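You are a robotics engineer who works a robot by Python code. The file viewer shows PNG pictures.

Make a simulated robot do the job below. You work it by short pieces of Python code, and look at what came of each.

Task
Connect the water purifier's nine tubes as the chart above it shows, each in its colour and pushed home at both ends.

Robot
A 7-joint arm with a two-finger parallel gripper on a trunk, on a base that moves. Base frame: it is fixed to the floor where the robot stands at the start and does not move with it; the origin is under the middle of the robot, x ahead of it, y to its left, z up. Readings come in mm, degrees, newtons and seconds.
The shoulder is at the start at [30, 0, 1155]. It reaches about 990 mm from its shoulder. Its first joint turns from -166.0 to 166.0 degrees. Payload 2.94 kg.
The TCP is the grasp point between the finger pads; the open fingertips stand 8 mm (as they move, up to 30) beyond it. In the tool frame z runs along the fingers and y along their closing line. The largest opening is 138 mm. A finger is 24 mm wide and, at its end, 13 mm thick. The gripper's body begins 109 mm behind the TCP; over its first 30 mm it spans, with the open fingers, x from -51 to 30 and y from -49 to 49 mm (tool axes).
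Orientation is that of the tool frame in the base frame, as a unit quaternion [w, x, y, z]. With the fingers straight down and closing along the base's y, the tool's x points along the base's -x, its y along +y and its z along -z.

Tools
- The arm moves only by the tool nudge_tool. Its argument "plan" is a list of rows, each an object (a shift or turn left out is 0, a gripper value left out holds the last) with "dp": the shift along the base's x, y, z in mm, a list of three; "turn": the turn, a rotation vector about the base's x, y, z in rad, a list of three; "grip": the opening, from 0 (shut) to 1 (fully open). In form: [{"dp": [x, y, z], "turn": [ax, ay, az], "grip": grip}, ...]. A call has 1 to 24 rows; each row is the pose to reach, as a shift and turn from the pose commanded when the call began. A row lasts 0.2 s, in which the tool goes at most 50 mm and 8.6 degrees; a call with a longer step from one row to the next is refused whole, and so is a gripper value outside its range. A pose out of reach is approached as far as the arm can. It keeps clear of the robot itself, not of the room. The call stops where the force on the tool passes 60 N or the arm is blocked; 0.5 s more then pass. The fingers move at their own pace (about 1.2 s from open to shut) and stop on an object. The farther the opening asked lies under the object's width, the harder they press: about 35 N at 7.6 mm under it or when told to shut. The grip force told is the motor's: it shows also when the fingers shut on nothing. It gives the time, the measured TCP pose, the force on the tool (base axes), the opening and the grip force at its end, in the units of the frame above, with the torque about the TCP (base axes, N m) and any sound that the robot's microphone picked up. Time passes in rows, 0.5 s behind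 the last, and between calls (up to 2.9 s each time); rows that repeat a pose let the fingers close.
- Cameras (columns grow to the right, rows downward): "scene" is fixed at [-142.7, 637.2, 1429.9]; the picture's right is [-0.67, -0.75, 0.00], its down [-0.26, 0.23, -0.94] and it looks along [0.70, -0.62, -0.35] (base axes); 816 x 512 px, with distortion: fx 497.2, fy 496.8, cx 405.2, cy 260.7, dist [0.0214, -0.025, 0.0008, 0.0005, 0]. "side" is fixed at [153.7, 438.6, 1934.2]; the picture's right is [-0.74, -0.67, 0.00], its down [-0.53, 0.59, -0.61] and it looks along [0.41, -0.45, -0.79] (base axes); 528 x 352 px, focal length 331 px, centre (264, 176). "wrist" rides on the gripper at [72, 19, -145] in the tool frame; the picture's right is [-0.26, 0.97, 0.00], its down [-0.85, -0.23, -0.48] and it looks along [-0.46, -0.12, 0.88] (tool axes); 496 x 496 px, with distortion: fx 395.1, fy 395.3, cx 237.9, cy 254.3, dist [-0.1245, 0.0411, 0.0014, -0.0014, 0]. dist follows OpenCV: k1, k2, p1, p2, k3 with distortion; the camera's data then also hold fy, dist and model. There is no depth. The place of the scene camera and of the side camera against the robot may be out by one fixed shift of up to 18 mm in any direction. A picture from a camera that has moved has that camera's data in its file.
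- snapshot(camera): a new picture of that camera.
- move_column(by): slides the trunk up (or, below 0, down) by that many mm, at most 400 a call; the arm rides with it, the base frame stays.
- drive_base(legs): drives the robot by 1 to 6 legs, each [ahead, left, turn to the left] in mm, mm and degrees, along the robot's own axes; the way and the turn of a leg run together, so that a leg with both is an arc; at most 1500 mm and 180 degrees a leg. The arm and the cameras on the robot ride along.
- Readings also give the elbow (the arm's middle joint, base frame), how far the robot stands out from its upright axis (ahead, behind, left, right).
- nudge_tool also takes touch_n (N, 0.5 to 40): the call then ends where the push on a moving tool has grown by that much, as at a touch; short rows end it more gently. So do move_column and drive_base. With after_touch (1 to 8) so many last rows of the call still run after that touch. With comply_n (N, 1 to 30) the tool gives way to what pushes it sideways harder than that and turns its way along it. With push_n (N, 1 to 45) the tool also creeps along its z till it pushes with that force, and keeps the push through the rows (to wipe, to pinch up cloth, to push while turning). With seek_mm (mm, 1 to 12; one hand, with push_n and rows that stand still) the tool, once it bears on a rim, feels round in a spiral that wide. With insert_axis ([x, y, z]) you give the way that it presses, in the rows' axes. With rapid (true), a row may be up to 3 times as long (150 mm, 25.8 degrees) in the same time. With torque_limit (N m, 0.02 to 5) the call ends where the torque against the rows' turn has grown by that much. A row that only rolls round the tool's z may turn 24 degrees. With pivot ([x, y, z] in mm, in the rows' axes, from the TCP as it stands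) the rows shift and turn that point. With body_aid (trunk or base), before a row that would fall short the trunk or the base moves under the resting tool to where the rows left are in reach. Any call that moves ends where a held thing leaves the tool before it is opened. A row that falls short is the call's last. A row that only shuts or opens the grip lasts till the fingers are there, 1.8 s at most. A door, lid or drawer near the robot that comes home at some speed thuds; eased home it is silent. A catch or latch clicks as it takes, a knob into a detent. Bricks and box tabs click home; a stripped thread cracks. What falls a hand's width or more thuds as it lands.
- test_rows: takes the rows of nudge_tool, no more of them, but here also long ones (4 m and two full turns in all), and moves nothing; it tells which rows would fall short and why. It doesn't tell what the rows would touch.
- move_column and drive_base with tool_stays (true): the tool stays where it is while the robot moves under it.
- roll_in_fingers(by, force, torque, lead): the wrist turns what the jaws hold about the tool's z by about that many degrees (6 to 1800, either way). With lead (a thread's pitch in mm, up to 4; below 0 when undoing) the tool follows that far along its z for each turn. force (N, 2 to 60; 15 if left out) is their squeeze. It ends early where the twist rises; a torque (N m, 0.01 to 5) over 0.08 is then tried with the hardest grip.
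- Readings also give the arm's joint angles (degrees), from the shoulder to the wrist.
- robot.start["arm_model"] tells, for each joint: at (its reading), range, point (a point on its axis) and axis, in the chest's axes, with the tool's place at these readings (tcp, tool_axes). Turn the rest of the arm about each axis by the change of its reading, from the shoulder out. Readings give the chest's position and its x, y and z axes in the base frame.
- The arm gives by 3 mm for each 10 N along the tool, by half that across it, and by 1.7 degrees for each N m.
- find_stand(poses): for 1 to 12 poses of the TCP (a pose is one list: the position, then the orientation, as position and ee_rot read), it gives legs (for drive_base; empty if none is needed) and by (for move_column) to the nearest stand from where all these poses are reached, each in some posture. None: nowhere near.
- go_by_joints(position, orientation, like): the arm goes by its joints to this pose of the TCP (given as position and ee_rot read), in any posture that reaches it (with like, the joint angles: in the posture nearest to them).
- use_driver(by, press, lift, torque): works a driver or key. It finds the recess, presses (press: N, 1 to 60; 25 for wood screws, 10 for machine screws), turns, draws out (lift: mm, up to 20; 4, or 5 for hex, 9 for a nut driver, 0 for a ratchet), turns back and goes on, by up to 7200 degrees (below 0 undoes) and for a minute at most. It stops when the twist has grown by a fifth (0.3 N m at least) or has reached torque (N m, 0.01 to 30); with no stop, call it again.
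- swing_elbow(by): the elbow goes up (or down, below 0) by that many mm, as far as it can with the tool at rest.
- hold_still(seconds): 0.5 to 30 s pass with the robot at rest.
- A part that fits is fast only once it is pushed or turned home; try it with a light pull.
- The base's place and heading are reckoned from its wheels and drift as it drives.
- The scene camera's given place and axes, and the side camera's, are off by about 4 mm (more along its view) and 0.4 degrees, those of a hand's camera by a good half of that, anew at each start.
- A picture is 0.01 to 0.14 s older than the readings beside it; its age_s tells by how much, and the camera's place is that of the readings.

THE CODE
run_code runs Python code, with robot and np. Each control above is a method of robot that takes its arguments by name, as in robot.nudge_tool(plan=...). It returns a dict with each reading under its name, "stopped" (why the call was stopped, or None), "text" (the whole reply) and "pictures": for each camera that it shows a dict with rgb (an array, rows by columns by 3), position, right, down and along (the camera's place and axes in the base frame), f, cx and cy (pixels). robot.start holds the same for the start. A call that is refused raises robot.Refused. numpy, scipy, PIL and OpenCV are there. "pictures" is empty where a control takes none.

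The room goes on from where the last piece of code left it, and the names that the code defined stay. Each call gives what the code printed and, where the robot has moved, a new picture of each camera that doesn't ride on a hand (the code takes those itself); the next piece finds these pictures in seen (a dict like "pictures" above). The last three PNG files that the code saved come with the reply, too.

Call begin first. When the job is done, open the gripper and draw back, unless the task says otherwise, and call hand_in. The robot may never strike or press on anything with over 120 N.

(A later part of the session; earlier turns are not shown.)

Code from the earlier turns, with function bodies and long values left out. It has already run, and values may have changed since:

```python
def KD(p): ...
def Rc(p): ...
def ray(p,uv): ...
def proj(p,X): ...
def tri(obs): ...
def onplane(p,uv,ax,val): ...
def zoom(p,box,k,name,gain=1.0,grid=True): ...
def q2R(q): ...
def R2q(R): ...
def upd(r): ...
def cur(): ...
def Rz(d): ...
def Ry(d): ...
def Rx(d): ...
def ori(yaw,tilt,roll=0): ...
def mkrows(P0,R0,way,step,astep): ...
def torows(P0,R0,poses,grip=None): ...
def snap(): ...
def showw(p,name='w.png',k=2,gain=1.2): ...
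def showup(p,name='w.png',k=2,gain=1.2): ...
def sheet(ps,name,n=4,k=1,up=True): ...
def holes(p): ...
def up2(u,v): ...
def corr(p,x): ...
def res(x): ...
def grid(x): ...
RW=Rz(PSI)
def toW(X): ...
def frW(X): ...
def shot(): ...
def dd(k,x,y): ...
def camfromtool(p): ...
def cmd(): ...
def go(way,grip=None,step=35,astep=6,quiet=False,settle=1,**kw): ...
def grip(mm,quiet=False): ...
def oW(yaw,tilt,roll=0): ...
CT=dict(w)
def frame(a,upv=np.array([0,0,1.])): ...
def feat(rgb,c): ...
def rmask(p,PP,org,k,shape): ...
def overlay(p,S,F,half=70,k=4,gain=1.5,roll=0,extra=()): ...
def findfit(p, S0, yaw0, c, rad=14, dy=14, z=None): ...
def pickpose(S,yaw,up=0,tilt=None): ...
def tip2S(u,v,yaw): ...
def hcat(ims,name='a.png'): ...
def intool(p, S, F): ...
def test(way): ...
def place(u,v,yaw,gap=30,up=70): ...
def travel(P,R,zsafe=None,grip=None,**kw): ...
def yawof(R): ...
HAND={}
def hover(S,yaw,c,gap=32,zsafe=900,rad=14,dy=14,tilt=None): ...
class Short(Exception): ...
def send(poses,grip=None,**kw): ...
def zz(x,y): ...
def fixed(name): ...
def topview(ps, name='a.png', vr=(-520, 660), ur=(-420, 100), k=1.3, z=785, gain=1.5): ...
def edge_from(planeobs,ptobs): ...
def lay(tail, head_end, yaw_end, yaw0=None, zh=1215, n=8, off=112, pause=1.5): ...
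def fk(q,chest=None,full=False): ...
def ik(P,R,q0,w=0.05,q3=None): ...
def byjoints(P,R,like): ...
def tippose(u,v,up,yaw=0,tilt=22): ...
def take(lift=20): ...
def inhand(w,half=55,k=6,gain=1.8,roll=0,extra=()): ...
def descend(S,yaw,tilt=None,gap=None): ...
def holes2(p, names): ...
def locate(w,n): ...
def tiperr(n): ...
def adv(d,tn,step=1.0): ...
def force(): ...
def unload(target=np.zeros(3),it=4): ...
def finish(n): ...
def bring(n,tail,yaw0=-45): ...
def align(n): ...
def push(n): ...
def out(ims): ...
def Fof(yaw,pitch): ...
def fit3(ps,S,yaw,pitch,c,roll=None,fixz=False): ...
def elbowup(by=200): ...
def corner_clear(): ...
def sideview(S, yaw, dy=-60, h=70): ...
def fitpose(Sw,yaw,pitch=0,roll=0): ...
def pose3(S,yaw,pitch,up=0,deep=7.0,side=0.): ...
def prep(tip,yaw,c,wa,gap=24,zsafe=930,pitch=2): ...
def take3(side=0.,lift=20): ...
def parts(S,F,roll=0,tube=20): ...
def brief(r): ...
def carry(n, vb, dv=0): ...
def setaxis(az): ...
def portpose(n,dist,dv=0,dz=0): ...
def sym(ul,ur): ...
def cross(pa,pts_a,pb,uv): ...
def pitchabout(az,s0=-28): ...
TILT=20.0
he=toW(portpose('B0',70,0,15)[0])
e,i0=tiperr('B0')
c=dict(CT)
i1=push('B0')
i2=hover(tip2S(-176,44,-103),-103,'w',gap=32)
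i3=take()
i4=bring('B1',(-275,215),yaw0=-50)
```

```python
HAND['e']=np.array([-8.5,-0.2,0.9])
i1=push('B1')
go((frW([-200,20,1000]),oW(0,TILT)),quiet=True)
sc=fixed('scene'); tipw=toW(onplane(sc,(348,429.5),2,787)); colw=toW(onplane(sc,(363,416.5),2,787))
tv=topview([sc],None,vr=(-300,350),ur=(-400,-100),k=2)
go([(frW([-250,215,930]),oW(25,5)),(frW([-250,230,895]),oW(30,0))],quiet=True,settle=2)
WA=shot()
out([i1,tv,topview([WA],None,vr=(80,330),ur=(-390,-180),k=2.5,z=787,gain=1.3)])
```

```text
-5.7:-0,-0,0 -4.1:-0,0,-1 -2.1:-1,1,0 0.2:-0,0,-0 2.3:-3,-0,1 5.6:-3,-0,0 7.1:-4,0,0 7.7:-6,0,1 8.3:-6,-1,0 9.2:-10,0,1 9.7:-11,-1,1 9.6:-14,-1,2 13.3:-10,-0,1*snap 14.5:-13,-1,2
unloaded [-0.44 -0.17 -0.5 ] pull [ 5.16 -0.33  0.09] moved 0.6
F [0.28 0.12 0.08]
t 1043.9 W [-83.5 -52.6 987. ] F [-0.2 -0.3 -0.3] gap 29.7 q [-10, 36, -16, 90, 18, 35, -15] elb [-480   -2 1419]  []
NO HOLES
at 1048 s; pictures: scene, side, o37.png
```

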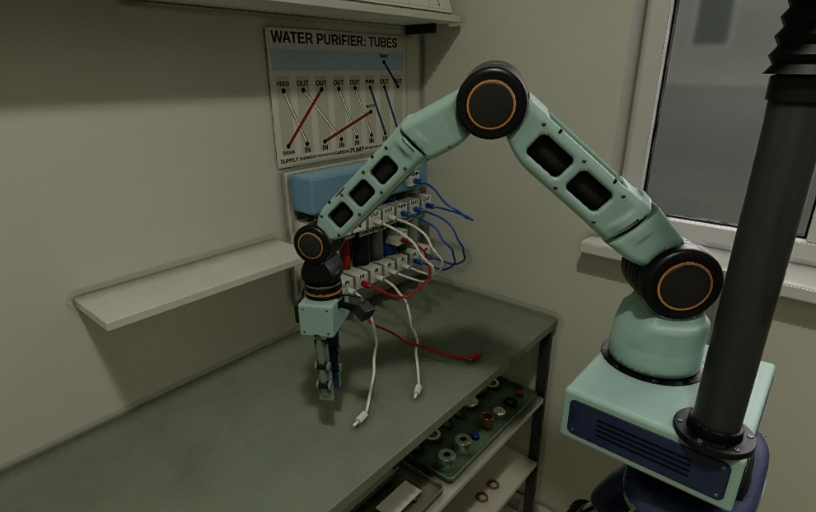

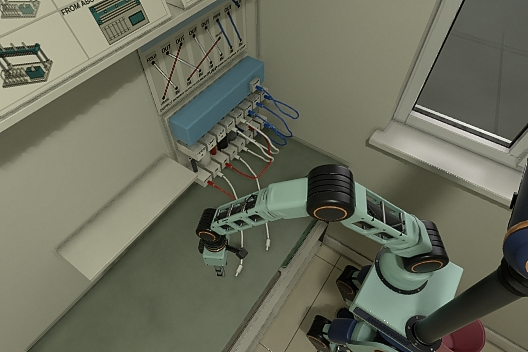

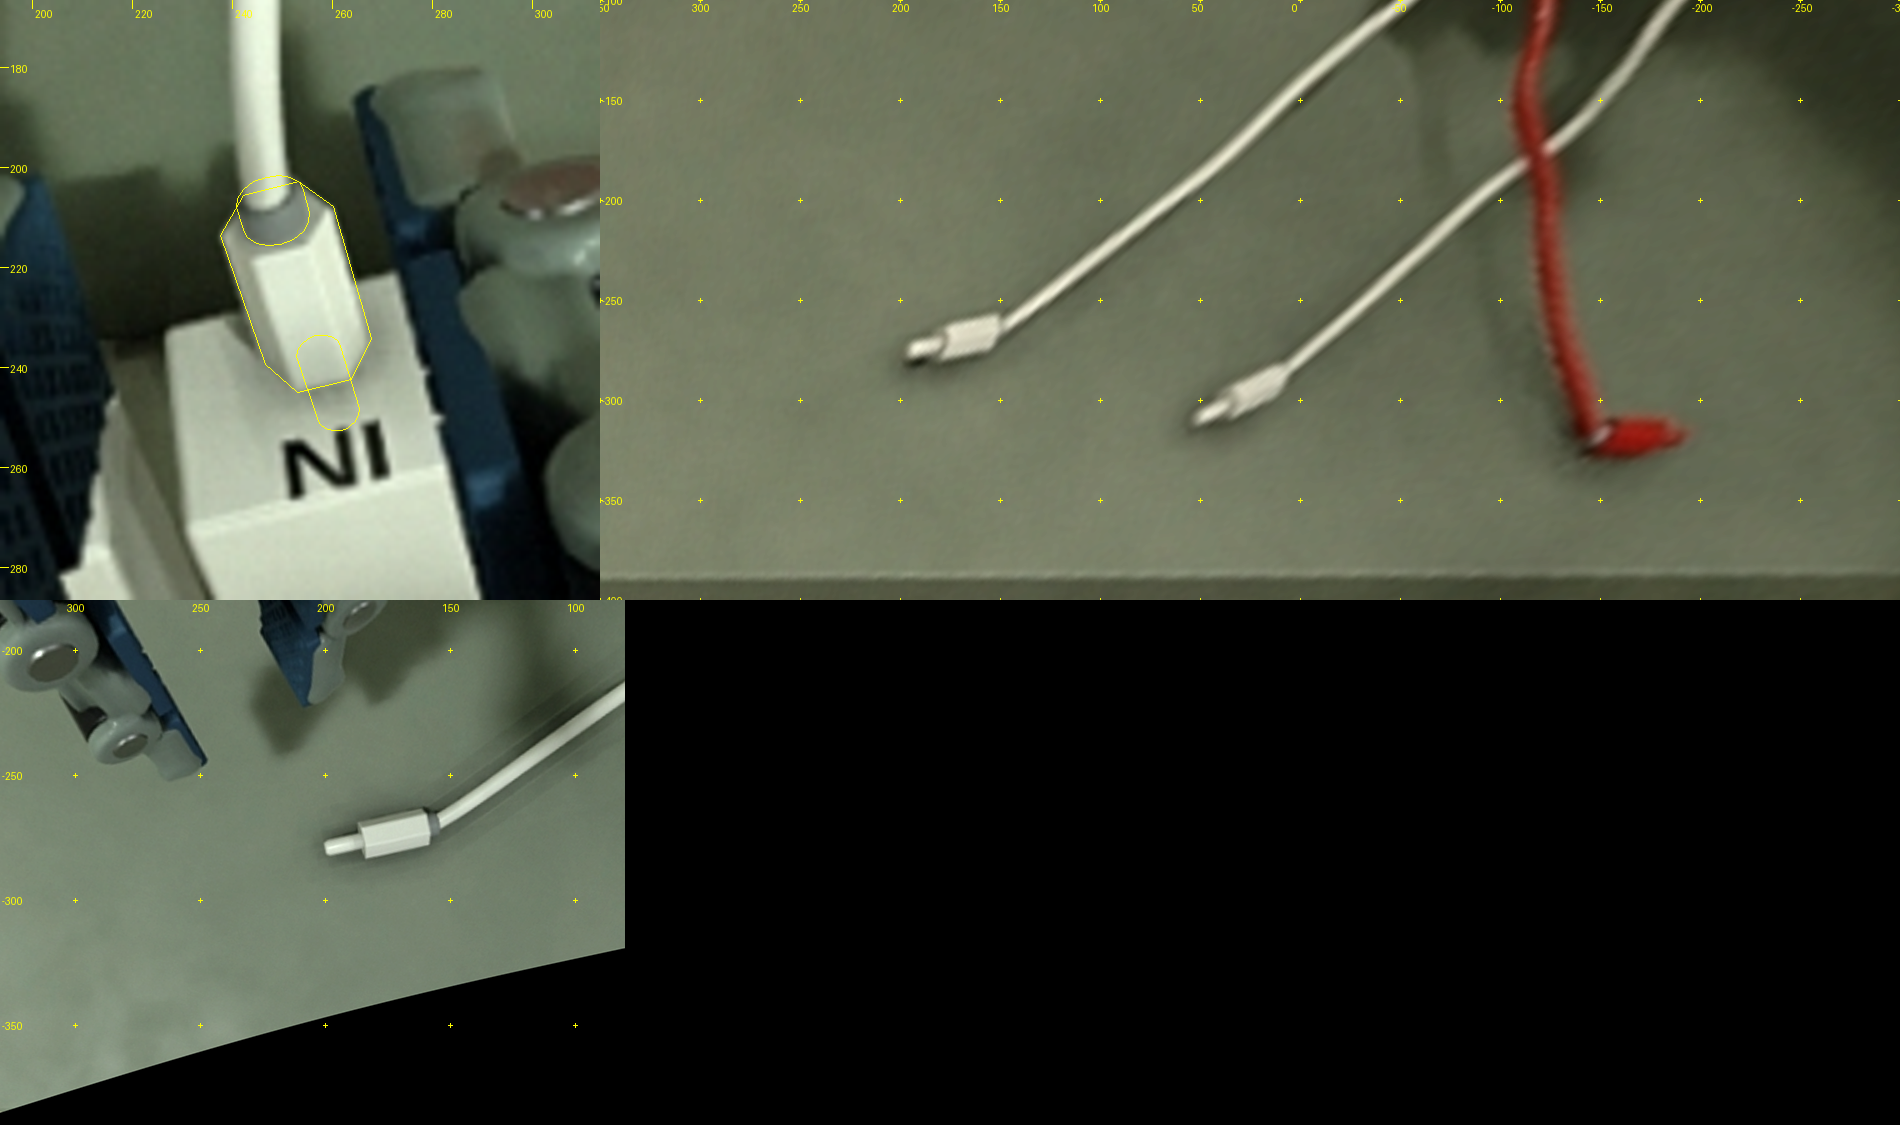

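```python
i1=hover(tip2S(-279,200,102),102,'w',gap=30,zsafe=895,rad=6,dy=6)
assert HAND['sc']>0.35
i2=take()
go(fitpose((-275,160,860),102),step=15,quiet=True)
i3=carry('T0',-54)
out([i1,i2,i3,zoom(fixed('scene'),(280,150,540,410),3,None,1.5)])
```

```text
found [-276.08  185.12  787.  ] 106.5 0.32 moved 0.3 q [6, 45, 24, 106, 6, 31, -96]
Traceback (most recent call last):
  File "code76", line 3, in <module>
    assert HAND['sc']>0.35
           ^^^^^^^^^^^^^^^
AssertionError
at 1051 s; pictures: scene, side
```

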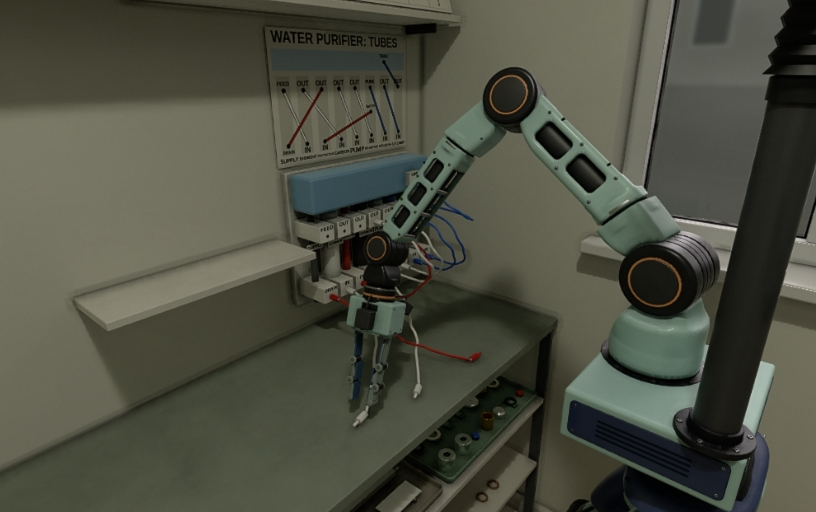

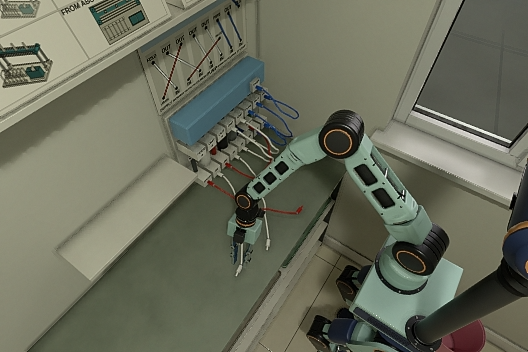

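```python
wb=HAND['w']; x=fit3([WA,wb],HAND['S'],102,0,'w',0)
HAND.update(x=x,c='w',wa=WA); HAND['x'][4]=0
i0=overlay(wb,x[:3],Fof(x[3],x[4]),60,4,1.5,x[5])
ims=take3(); setaxis(0.345)
out([i0]+ims+[inhand(HAND['wl'])])
```

```text
fit3 [-276.18  185.12  786.75] [102.2  -0.   19.7] -13.7
fit3 [-276.08  185.42  787.14] [101.7   6.3  19.6] -10.6
servo [-0.2   2.03 -1.3 ]
at [-0.19 -0.73  0.42] touch
fit3 [-276.19  185.35  788.34] [102.5   8.2  19.7] -11.3
tool [-14.46  -1.81  30.28] [-0.88  0.01  0.48]
t 1057.4 W [-272.5  160.9  833.7] F [-0.1  0.8 -0.5] gap 15.1 q [5, 47, 24, 106, 5, 29, -96] elb [-428  -54 1365]  []
corner 3.7
at 1057 s; pictures: scene, side, o38.png
```

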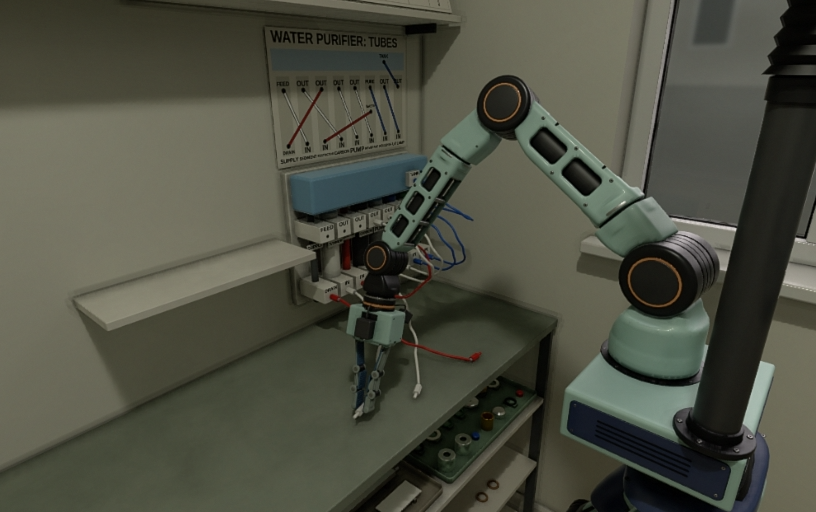

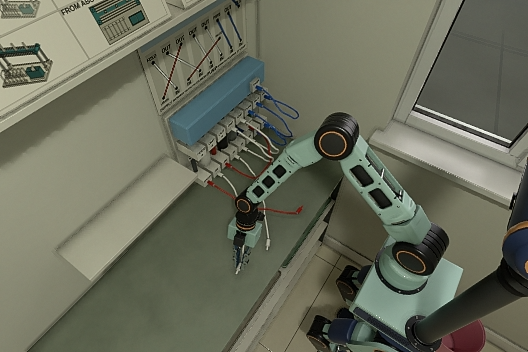

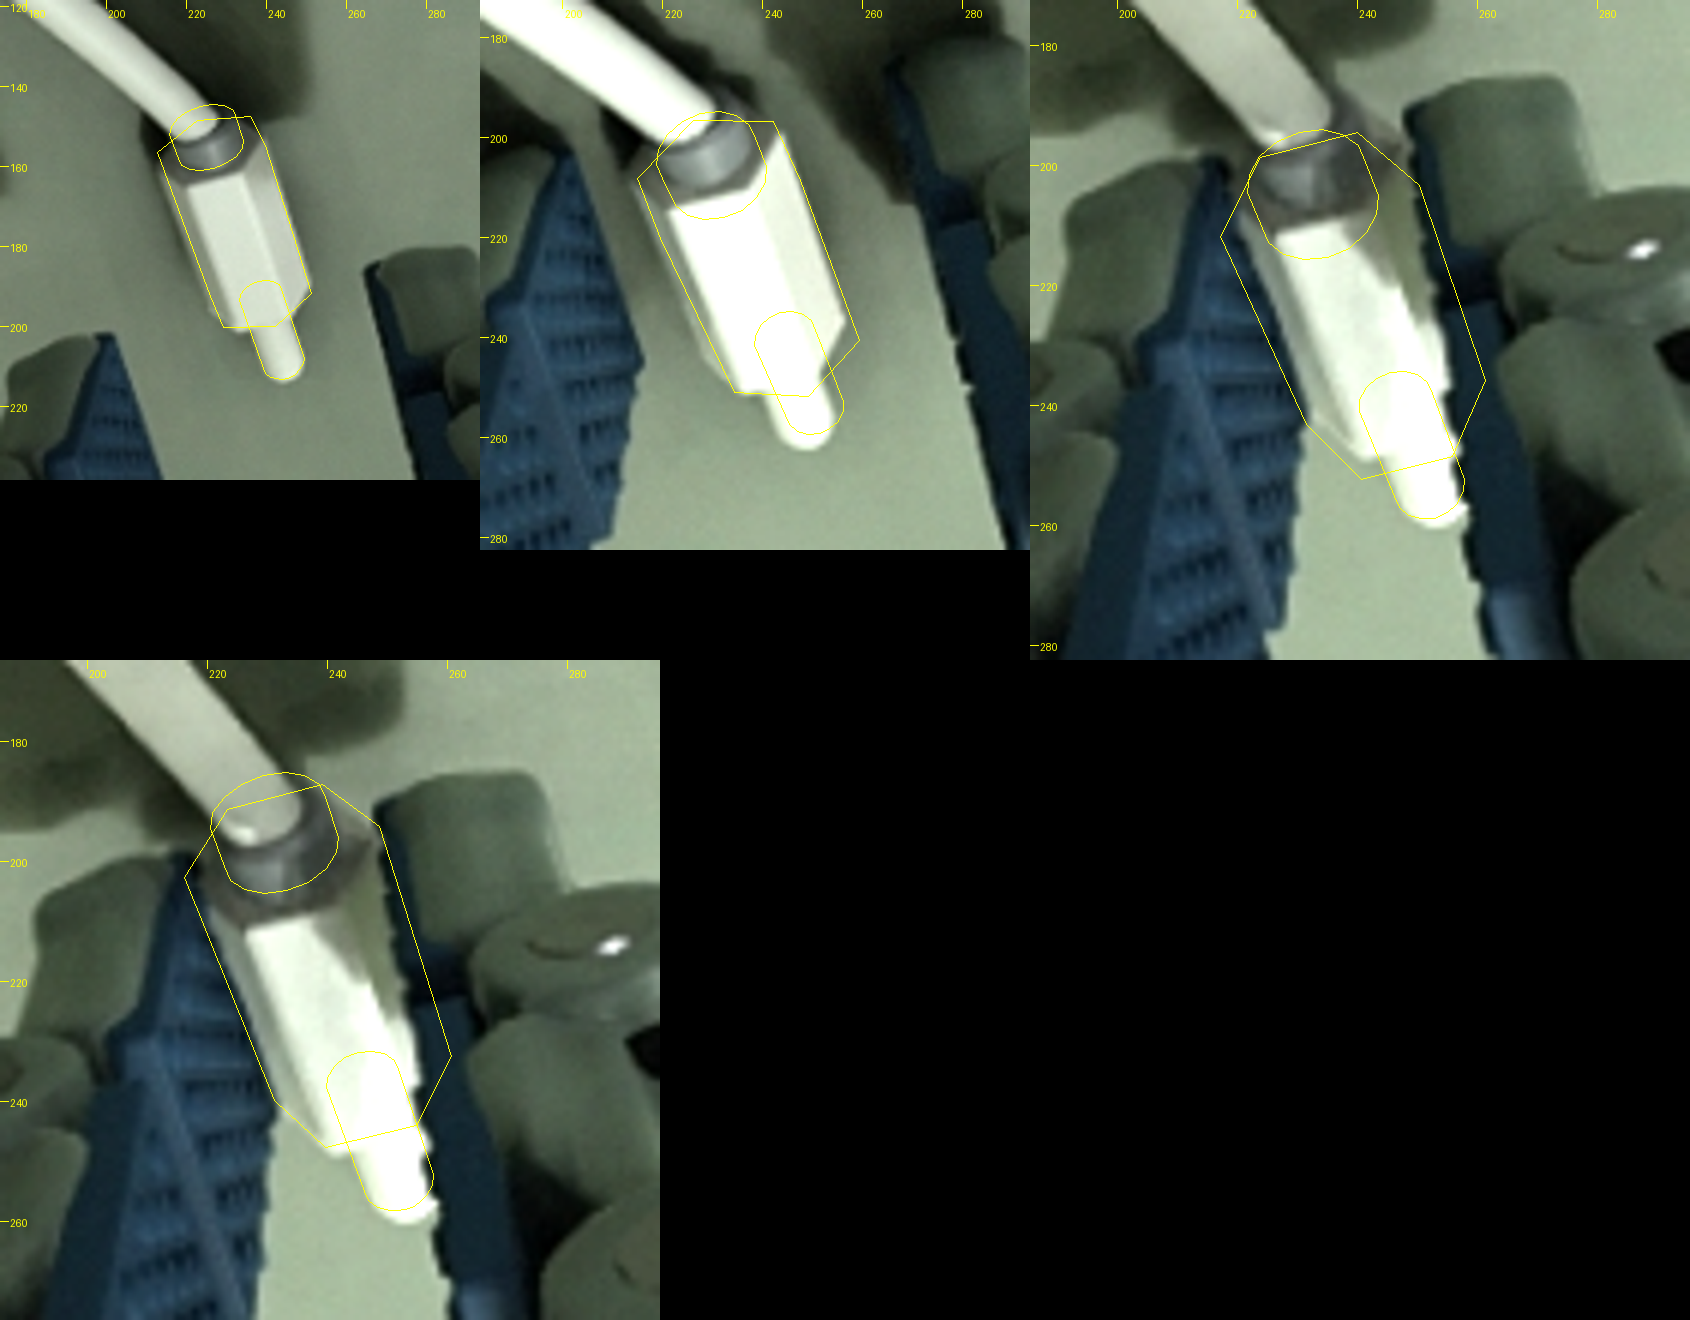

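```python
setaxis(0.34); HAND['St']=np.array([-14.9,-0.6,31.5])
go(fitpose((-275,160,860),102),step=15,quiet=True)
i3=carry('T0',-54)
out([i3,zoom(fixed('scene'),(280,150,540,410),3,None,1.5),zoom(HAND['wc'],(0,0,496,496),1,None,1.5)])
```

```text
t 1064.7 W [-170.9   12.  1098. ] F [ 0.1  0.1 -1. ] gap 15.1 q [11, 18, 14, 98, 9, 47, -40] elb [-572  -55 1478]  []
t 1067.3 W [ -59.8    1.6 1087.7] F [ 0.2 -0.2 -0.9] gap 15.1 q [-3, 33, 0, 76, -2, 50, 4] elb [-495  -22 1430]  []
holes ['T2'] shift [1.09 1.12 0.37] rms 0.06
tip rel. port [-20.72   0.66   0.26] axis [ 1.    0.01 -0.  ]
holes ['T2'] shift [1.5  0.43 1.38] rms 0.08
tip rel. port [-8.01  0.65  0.24] axis [1.   0.01 0.  ]
at 1069 s; pictures: scene, side, o39.png
```

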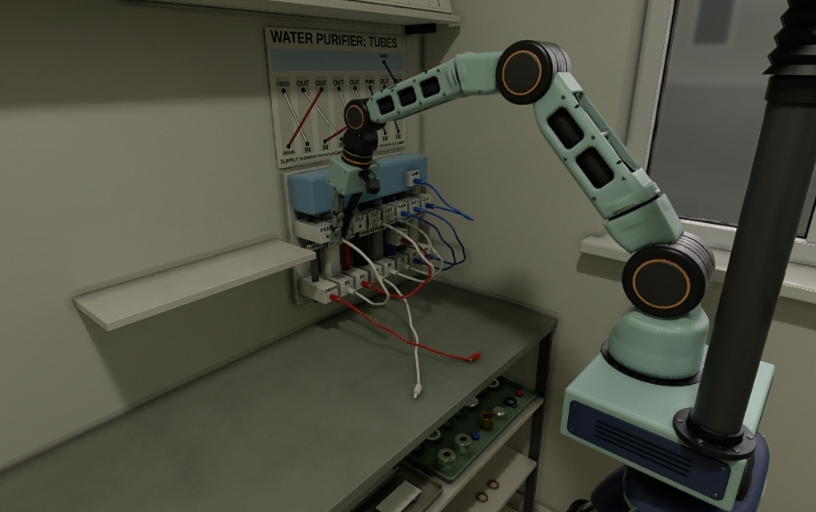

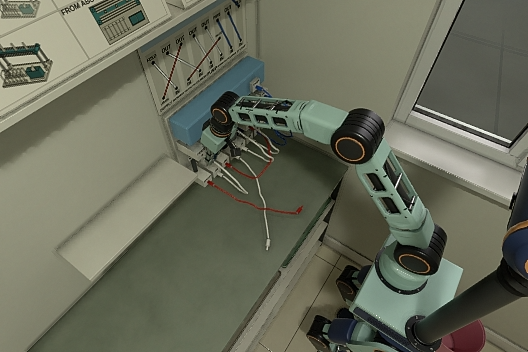

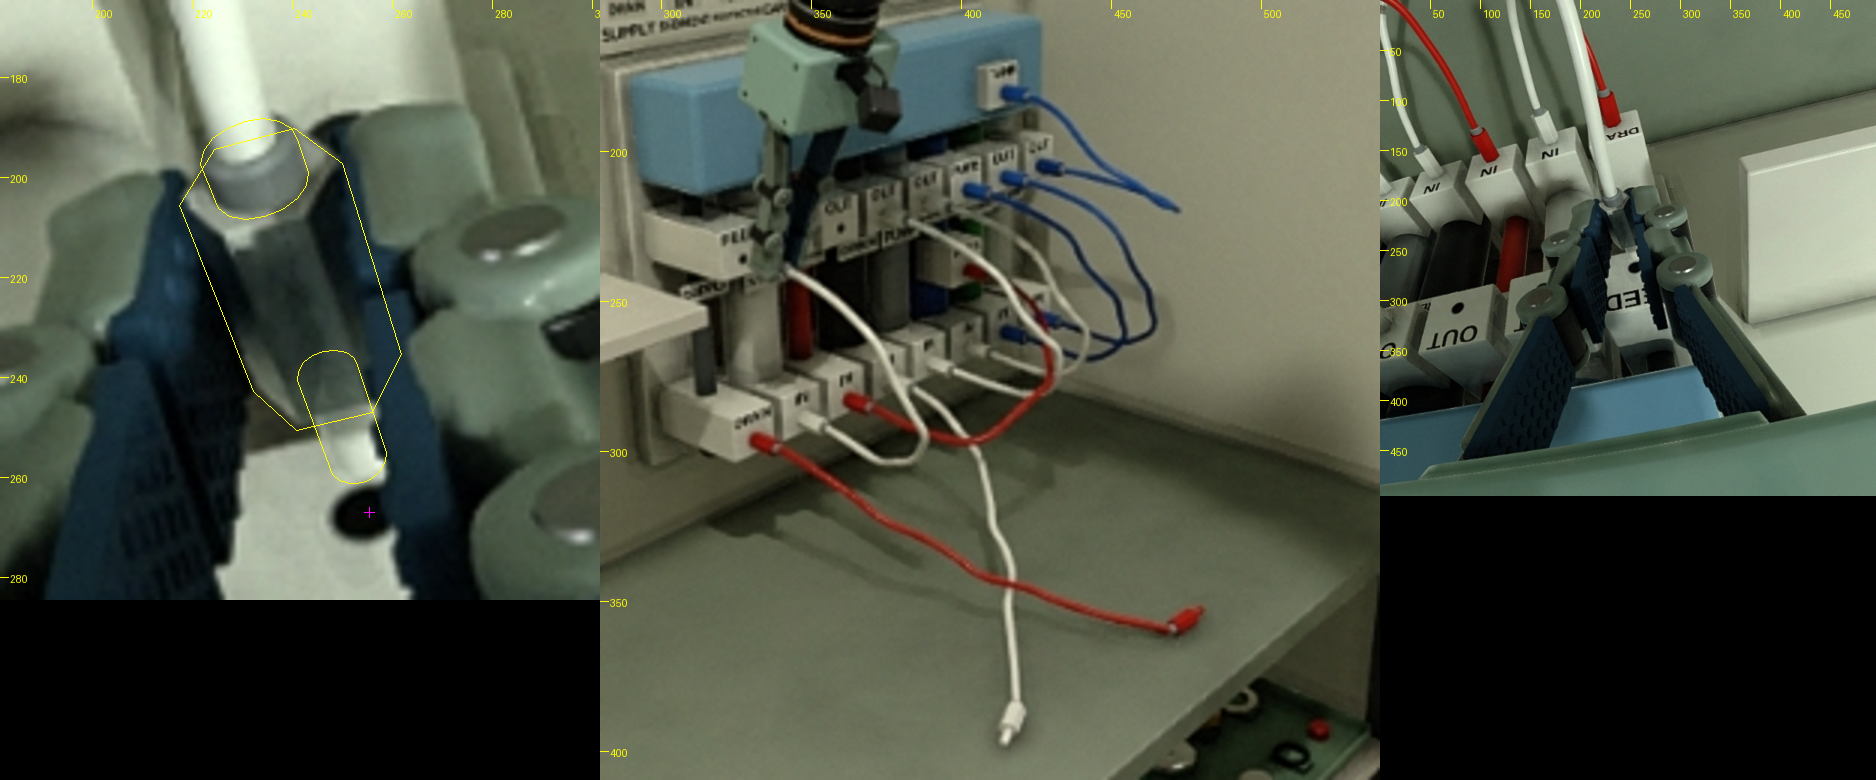

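```python
HAND['e']=np.array([-8.0,1.5,0.1])
i1=push('T0')
go([(frW([-230,-60,1140]),oW(0,TILT)),(frW([-285,-200,980]),oW(-10,5)),(frW([-285,-205,895]),oW(-15,0))],quiet=True,settle=2)
WA=shot()
ims=prep((-317,-192),-88,'r',WA,gap=26,zsafe=895,pitch=0)
out([i1]+ims)
```

```text
-6.8:1,-0,-1 -3.3:-0,1,-1 -0.6:-0,-2,0 2.8:-0,0,0 3.8:-1,-0,0 4.9:-4,-1,-0 5.3:-6,-0,-0 8.2:-3,1,-1 9.1:-6,0,-0 10.1:-9,1,1 10.5:-9,1,0 12.3:-12,0,1 14.9:-10,0,1*snap 15.0:-12,0,-0 15.1:-14,1,0
unloaded [-0.56  0.39 -0.78] pull [ 4.83  0.89 -0.19] moved 1.6
F [0.64 0.6  0.24]
t 1091.1 W [ -85.    -0.8 1143.4] F [ 0.2 -0.7  0.5] gap 29.6 q [-3, 27, 0, 76, -1, 56, 4] elb [-521  -25 1450]  []
holes ['T2'] shift [1.2  0.73 0.76] rms 0.08
fit3 [-322.19 -169.72  787.91] [-92.4   2.6  55.4] -15.1
t 1098.3 W [-319.4 -134.4  842. ] F [ 0.7 -0.1 -0.8] gap 25.5 q [-33, 45, -40, 121, 20, 22, 75] elb [-475   99 1381]  []
at 1098 s; pictures: scene, side, o40.png
```

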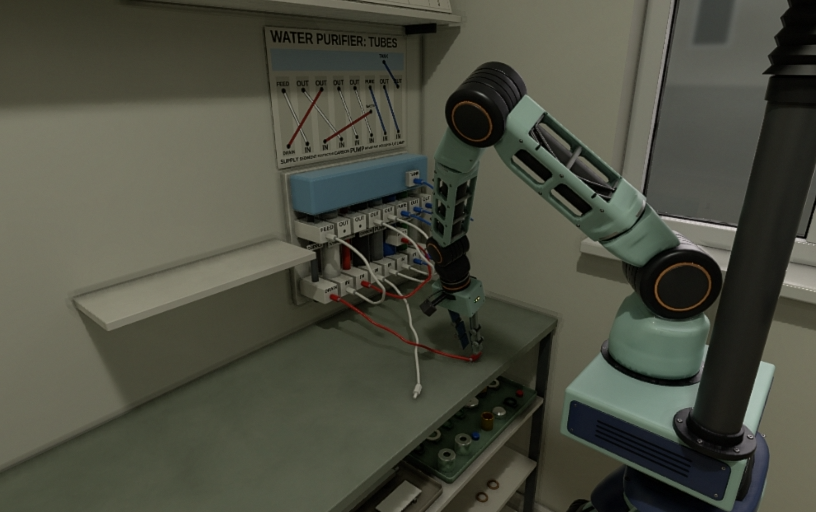

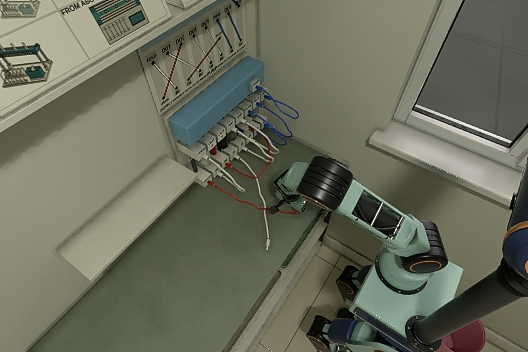

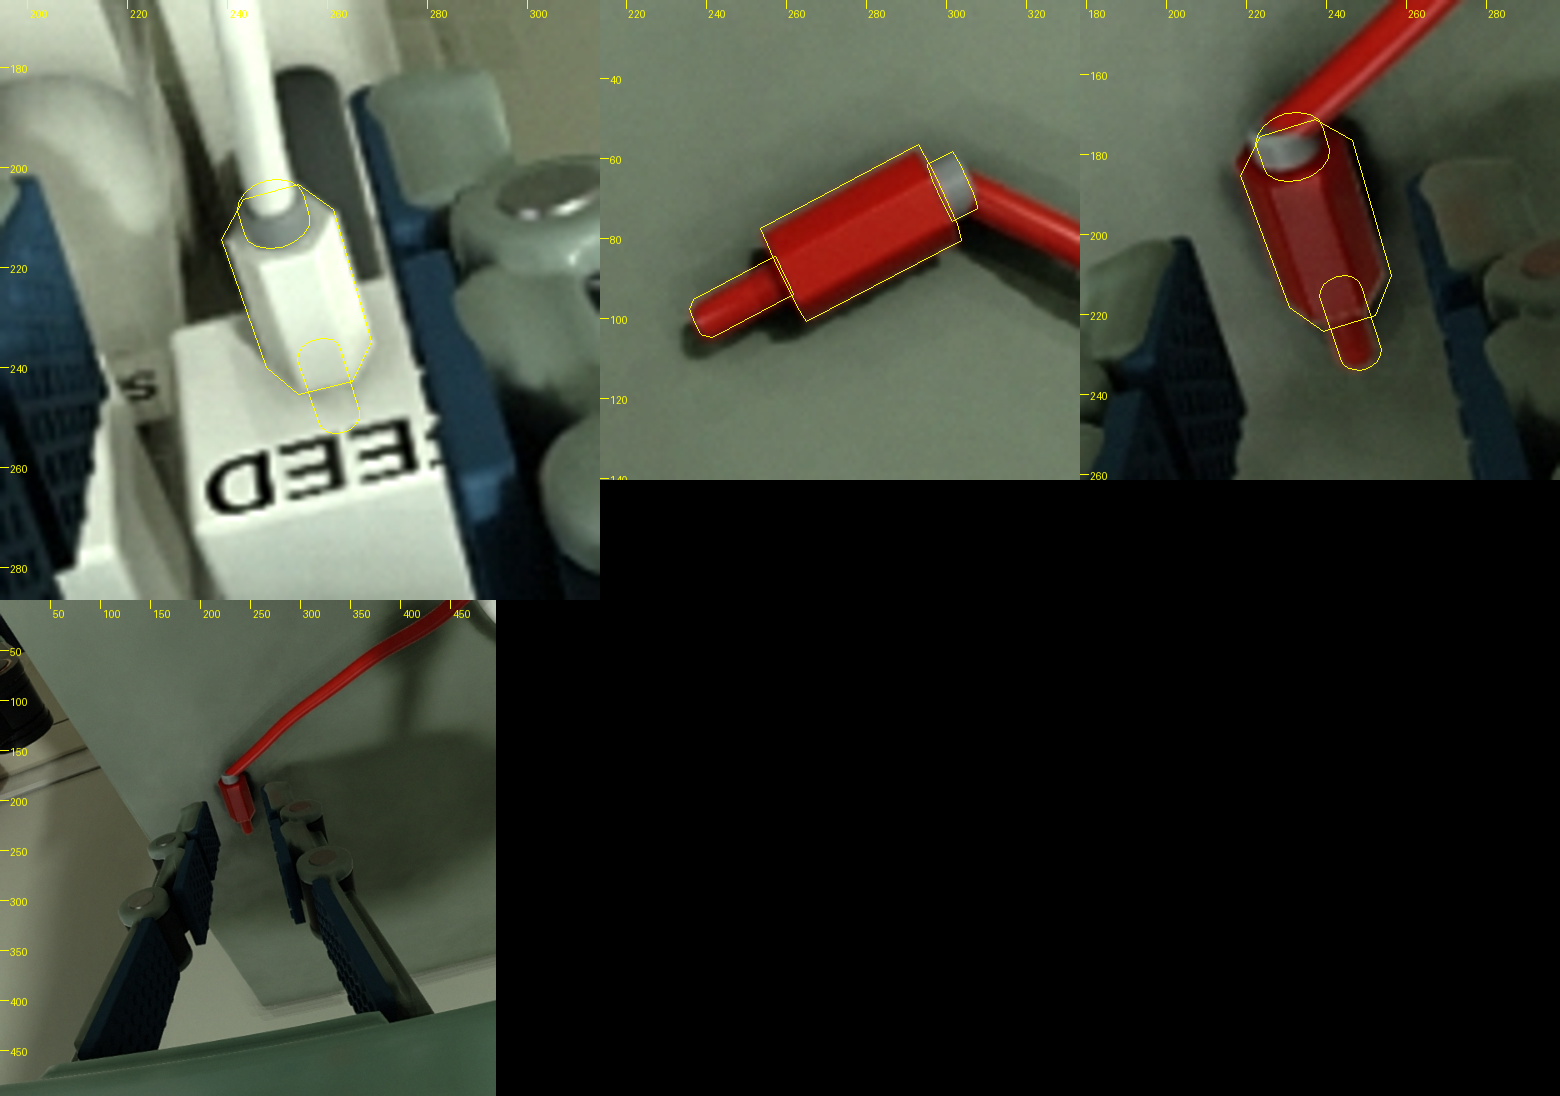

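```python
HAND['x'][4]=0; HAND['x'][2]=787.2
ims=take3(); setaxis(0.345)
way=[fitpose((-300,-165,890),-92),fitpose((-250,-160,1010),-65),fitpose((-160,-130,1085),-28),portpose('T2',45,0,8),portpose('T2',22)]
go(way[:3],step=15,astep=4); go(way[3:],step=15,astep=4)
i3=align('T2')
out([inhand(HAND['wl']),i3,zoom(fixed('scene'),(280,150,510,410),3,None,1.5)])
```

```text
fit3 [-322.05 -169.84  787.37] [-92.4   2.1  57.7] -15.4
servo [0.91 0.36 0.23]
at [2.39 0.52 1.02] touch
fit3 [-321.92 -169.89  786.94] [-92.6   1.5  62.1] -15.1
tool [-15.06  -1.76  31.87] [-0.93 -0.01  0.36]
t 1105.0 W [-318.5 -145.4  831.2] F [0.1 0.3 0. ] gap 15.1 q [-30, 47, -38, 121, 20, 21, 73] elb [-465   87 1375]  []
corner 4.6
t 1110.9 W [-183.3 -116.5 1111.2] F [-0.2  0.2 -0.3] gap 15.1 q [-26, 17, -37, 101, 5, 45, 16] elb [-588    8 1481]  []
t 1113.4 W [ -63.7 -106.3 1087.8] F [ 1.3 -0.7 -0.2] gap 15.1 q [-7, 34, -21, 77, 19, 51, -19] elb [-488  -21 1424]  []
holes ['T1'] shift [0.49 0.42 0.75] rms 0.03
tip rel. port [-24.12   0.48   0.23] axis [1. 0. 0.]
holes ['T1'] shift [-0.01 -0.18 -0.05] rms 0.0
tip rel. port [-5.88  0.4  -0.62] axis [1. 0. 0.]
at 1115 s; pictures: scene, side, o41.png
```

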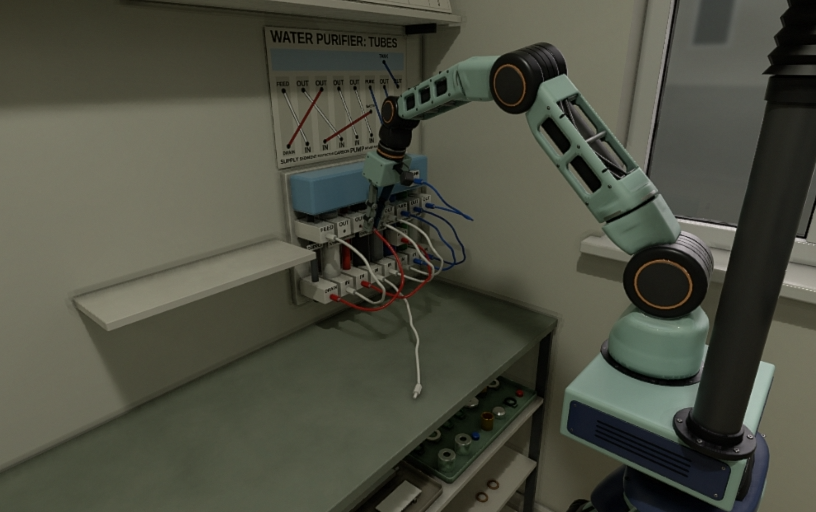

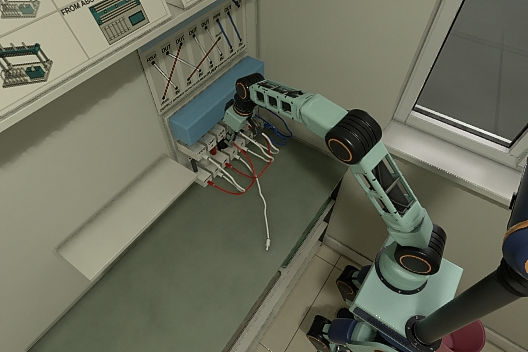

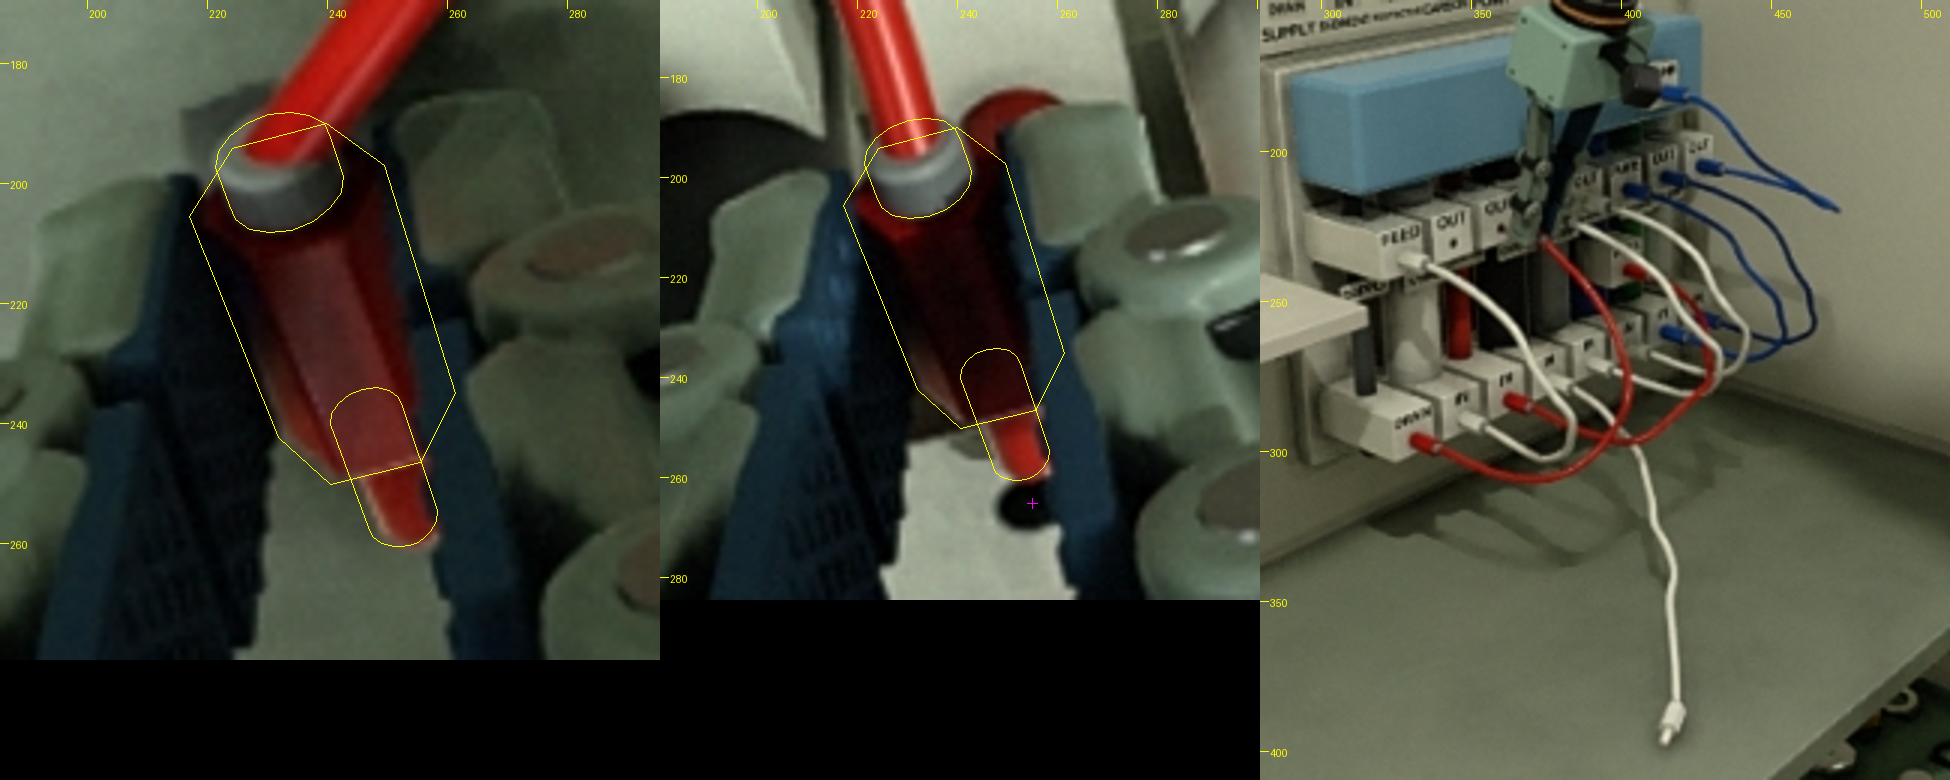

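```python
HAND['e']=np.array([-5.9,1.5,-0.7])
i1=push('T2')
go([(frW([-220,-60,1140]),oW(0,TILT)),(frW([-285,50,1000]),oW(30,5)),(frW([-280,90,900]),oW(40,0))],quiet=True,settle=2)
WA=shot()
ims=prep((-311,56),118,'w',WA,gap=30,zsafe=900,pitch=0)
out([i1]+ims[:2])
```

```text
-3.1:0,-1,-0 -1.8:1,0,0 0.1:0,-0,-1 4.3:-0,1,-1 5.4:-4,1,0 8.3:-3,1,-0 10.0:-6,1,-0 10.1:-6,1,-0 10.5:-8,1,1 11.1:-12,2,1 11.5:-15,3,1 15.7:-10,1,0*snap 15.7:-12,1,1 15.9:-15,2,-1
unloaded [-0.01  0.62  0.06] pull [ 5.52 -0.39 -0.92] moved -0.6
F [0.64 0.1  0.44]
t 1136.9 W [ -83.4 -107.1 1145.4] F [ 0.5  0.2 -0.4] gap 29.4 q [-9, 29, -24, 76, 18, 57, -18] elb [-516  -17 1445]  []
NO HOLES
fit3 [-305.44   42.58  789.26] [117.    1.5  20. ] -13.7
t 1144.1 W [-288.7    8.9  844. ] F [ 0.4 -0.1 -0.9] gap 29.4 q [19, 45, 19, 106, 5, 41, -128] elb [-453 -118 1378]  []
at 1144 s; pictures: scene, side, o42.png
```

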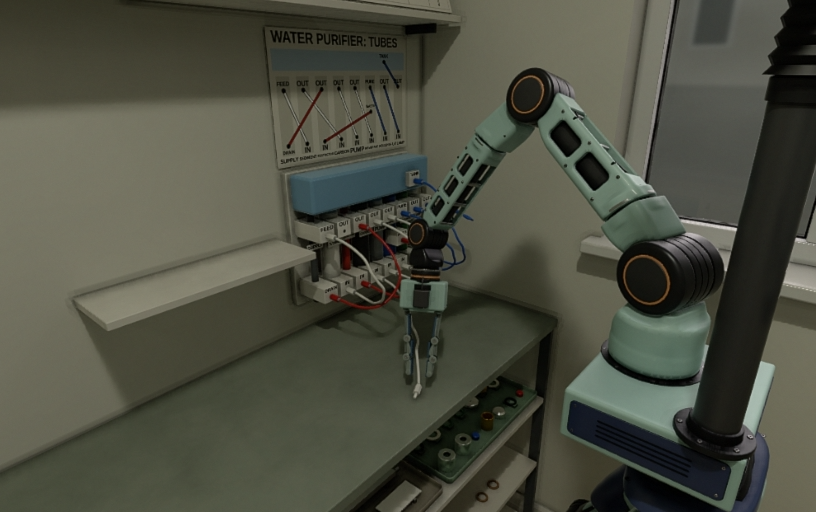

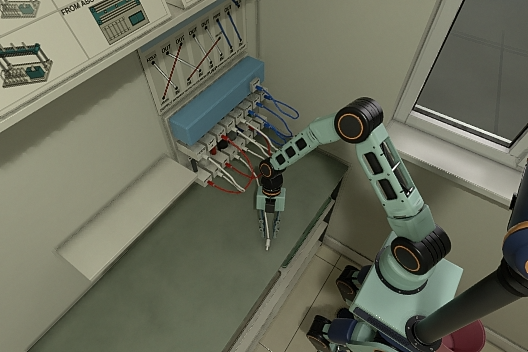

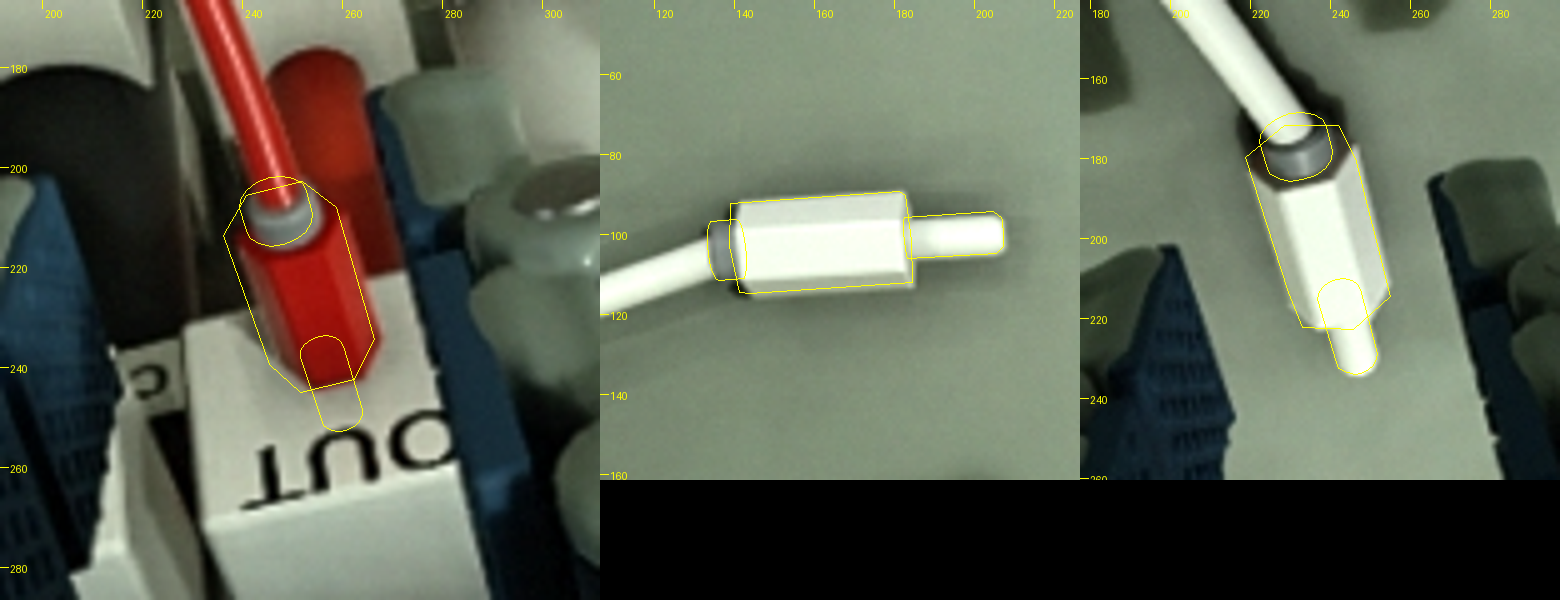

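```python
HAND['x'][4]=0; HAND['x'][2]=787.2
ims=take3(); setaxis(0.345)
way=[fitpose((-290,5,885),108),fitpose((-240,-15,990),75),fitpose((-150,-40,1068),35),portpose('T1',45,0,8),portpose('T1',22)]
r=go(way,step=10,astep=4,touch_n=5)
assert not r['stopped']
i3=align('T1')
out([inhand(HAND['wl']),i3,zoom(fixed('scene'),(280,150,490,410),3,None,1.5)])
```

```text
fit3 [-305.26   42.49  787.07] [117.2   1.3  18.4] -12.8
servo [ 2.45  0.81 -0.52]
at [0.66 0.09 1.92] touch
fit3 [-304.83   42.76  786.75] [116.5   3.6  20.1] -13.4
tool [-14.76   0.78  31.66] [-0.92 -0.01  0.4 ]
t 1150.5 W [-293.6   19.4  832.1] F [-1.   0.3  0.4] gap 15.4 q [17, 45, 18, 108, 7, 38, -127] elb [-448 -112 1377]  []
corner 4.4
t 1168.2 W [ -61.1  -53.3 1088.6] F [-0.2 -0.8 -0.9] gap 15.4 q [-3, 33, -7, 76, 6, 50, -5] elb [-493  -28 1430]  []
NO HOLES
tip rel. port [-20.88  -1.26  -1.39] axis [ 1. -0. -0.]
NO HOLES
tip rel. port [-7.28  2.    0.51] axis [ 1.   -0.01 -0.  ]
at 1169 s; pictures: scene, side, o43.png
```

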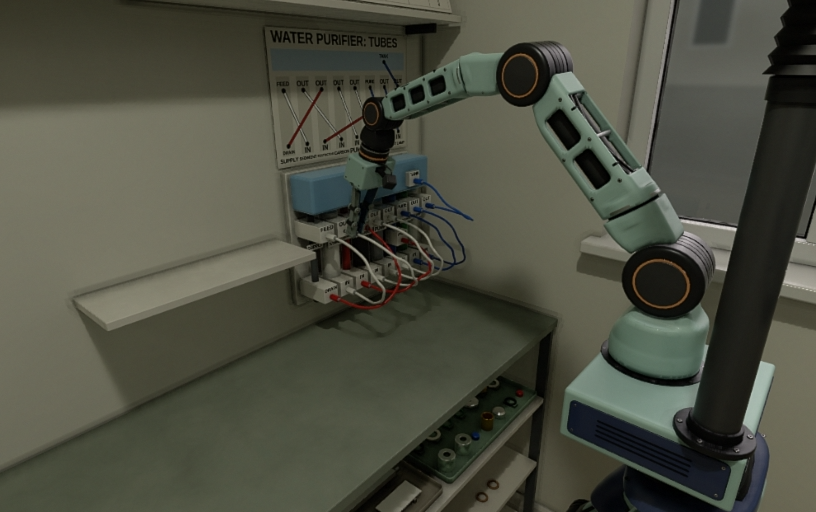

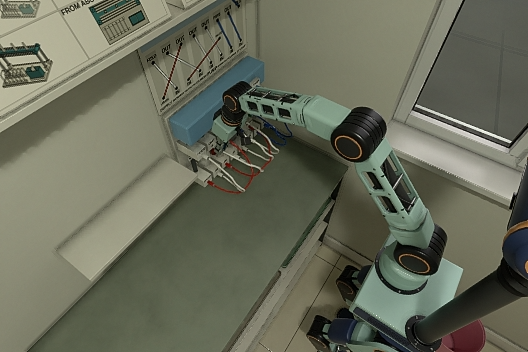

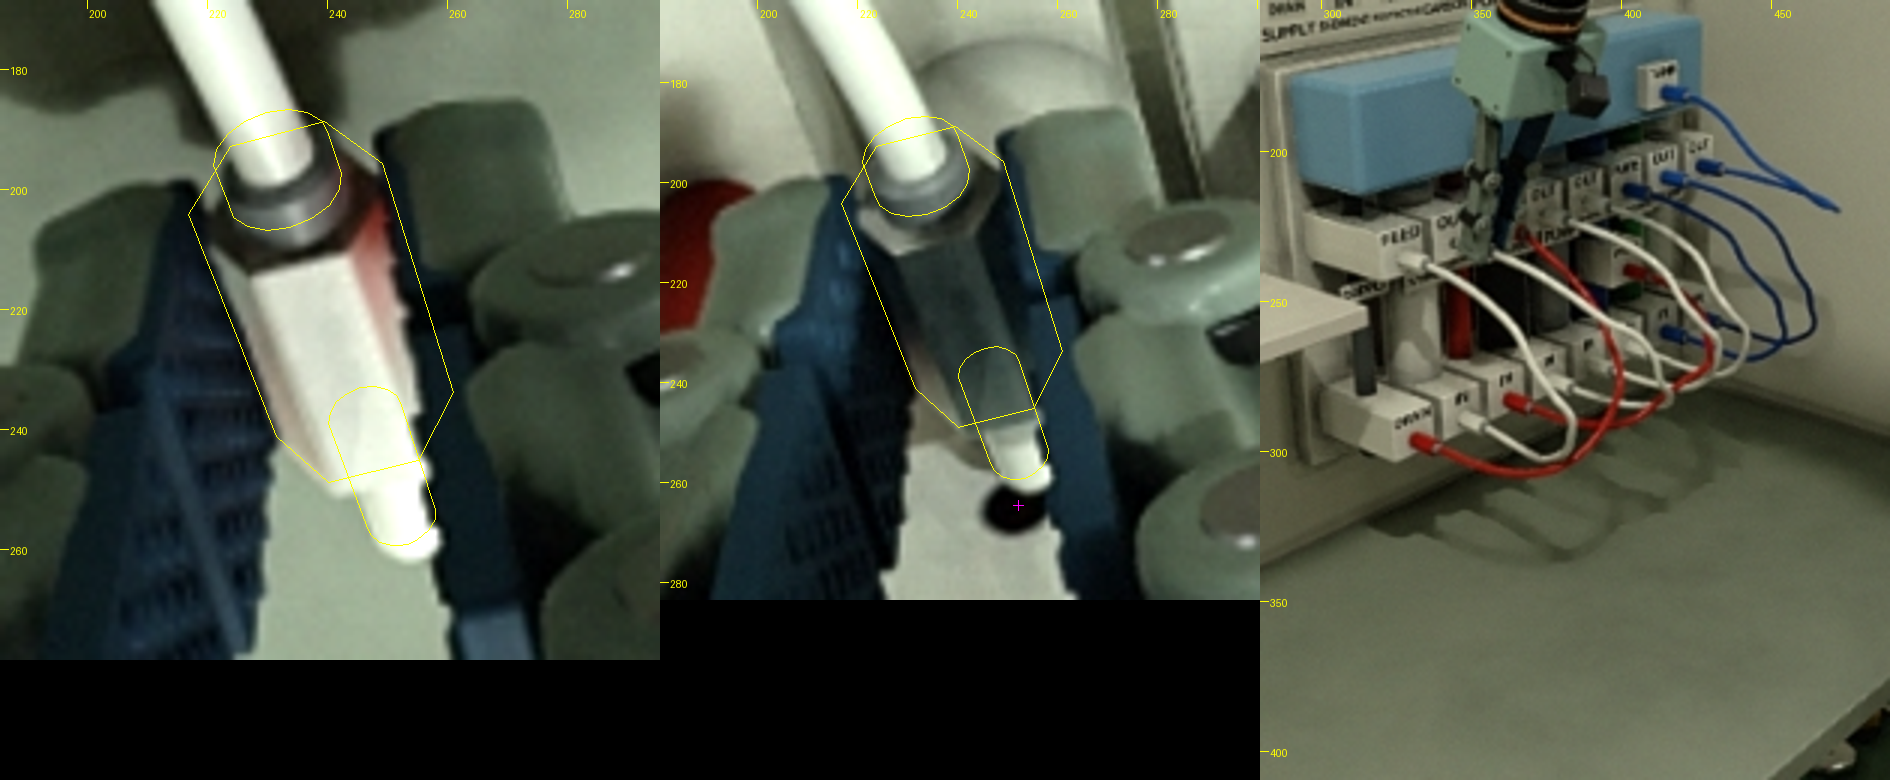

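```python
HAND['St']=HAND['St']+HAND['Ft'][:,0]*1.2+np.array([-0.3,0.5,-0.7]); print(HAND['St'])
go((cmd()[0]+RW@np.array([-1.5,-2.5,-0.3]),cmd()[1]),quiet=True,settle=2)
e,i0=tiperr('T1')
c=dict(CT); c['rgb']=HAND['wc']['rgb']
out([i0,zoom(c,(230,235,280,285),12,None,1.5)])
```

```text
[-15.84  -0.3   32.25]
NO HOLES
tip rel. port [-6.76 -0.84  0.15] axis [ 1. -0. -0.]
at 1170 s; pictures: scene, side, o44.png
```

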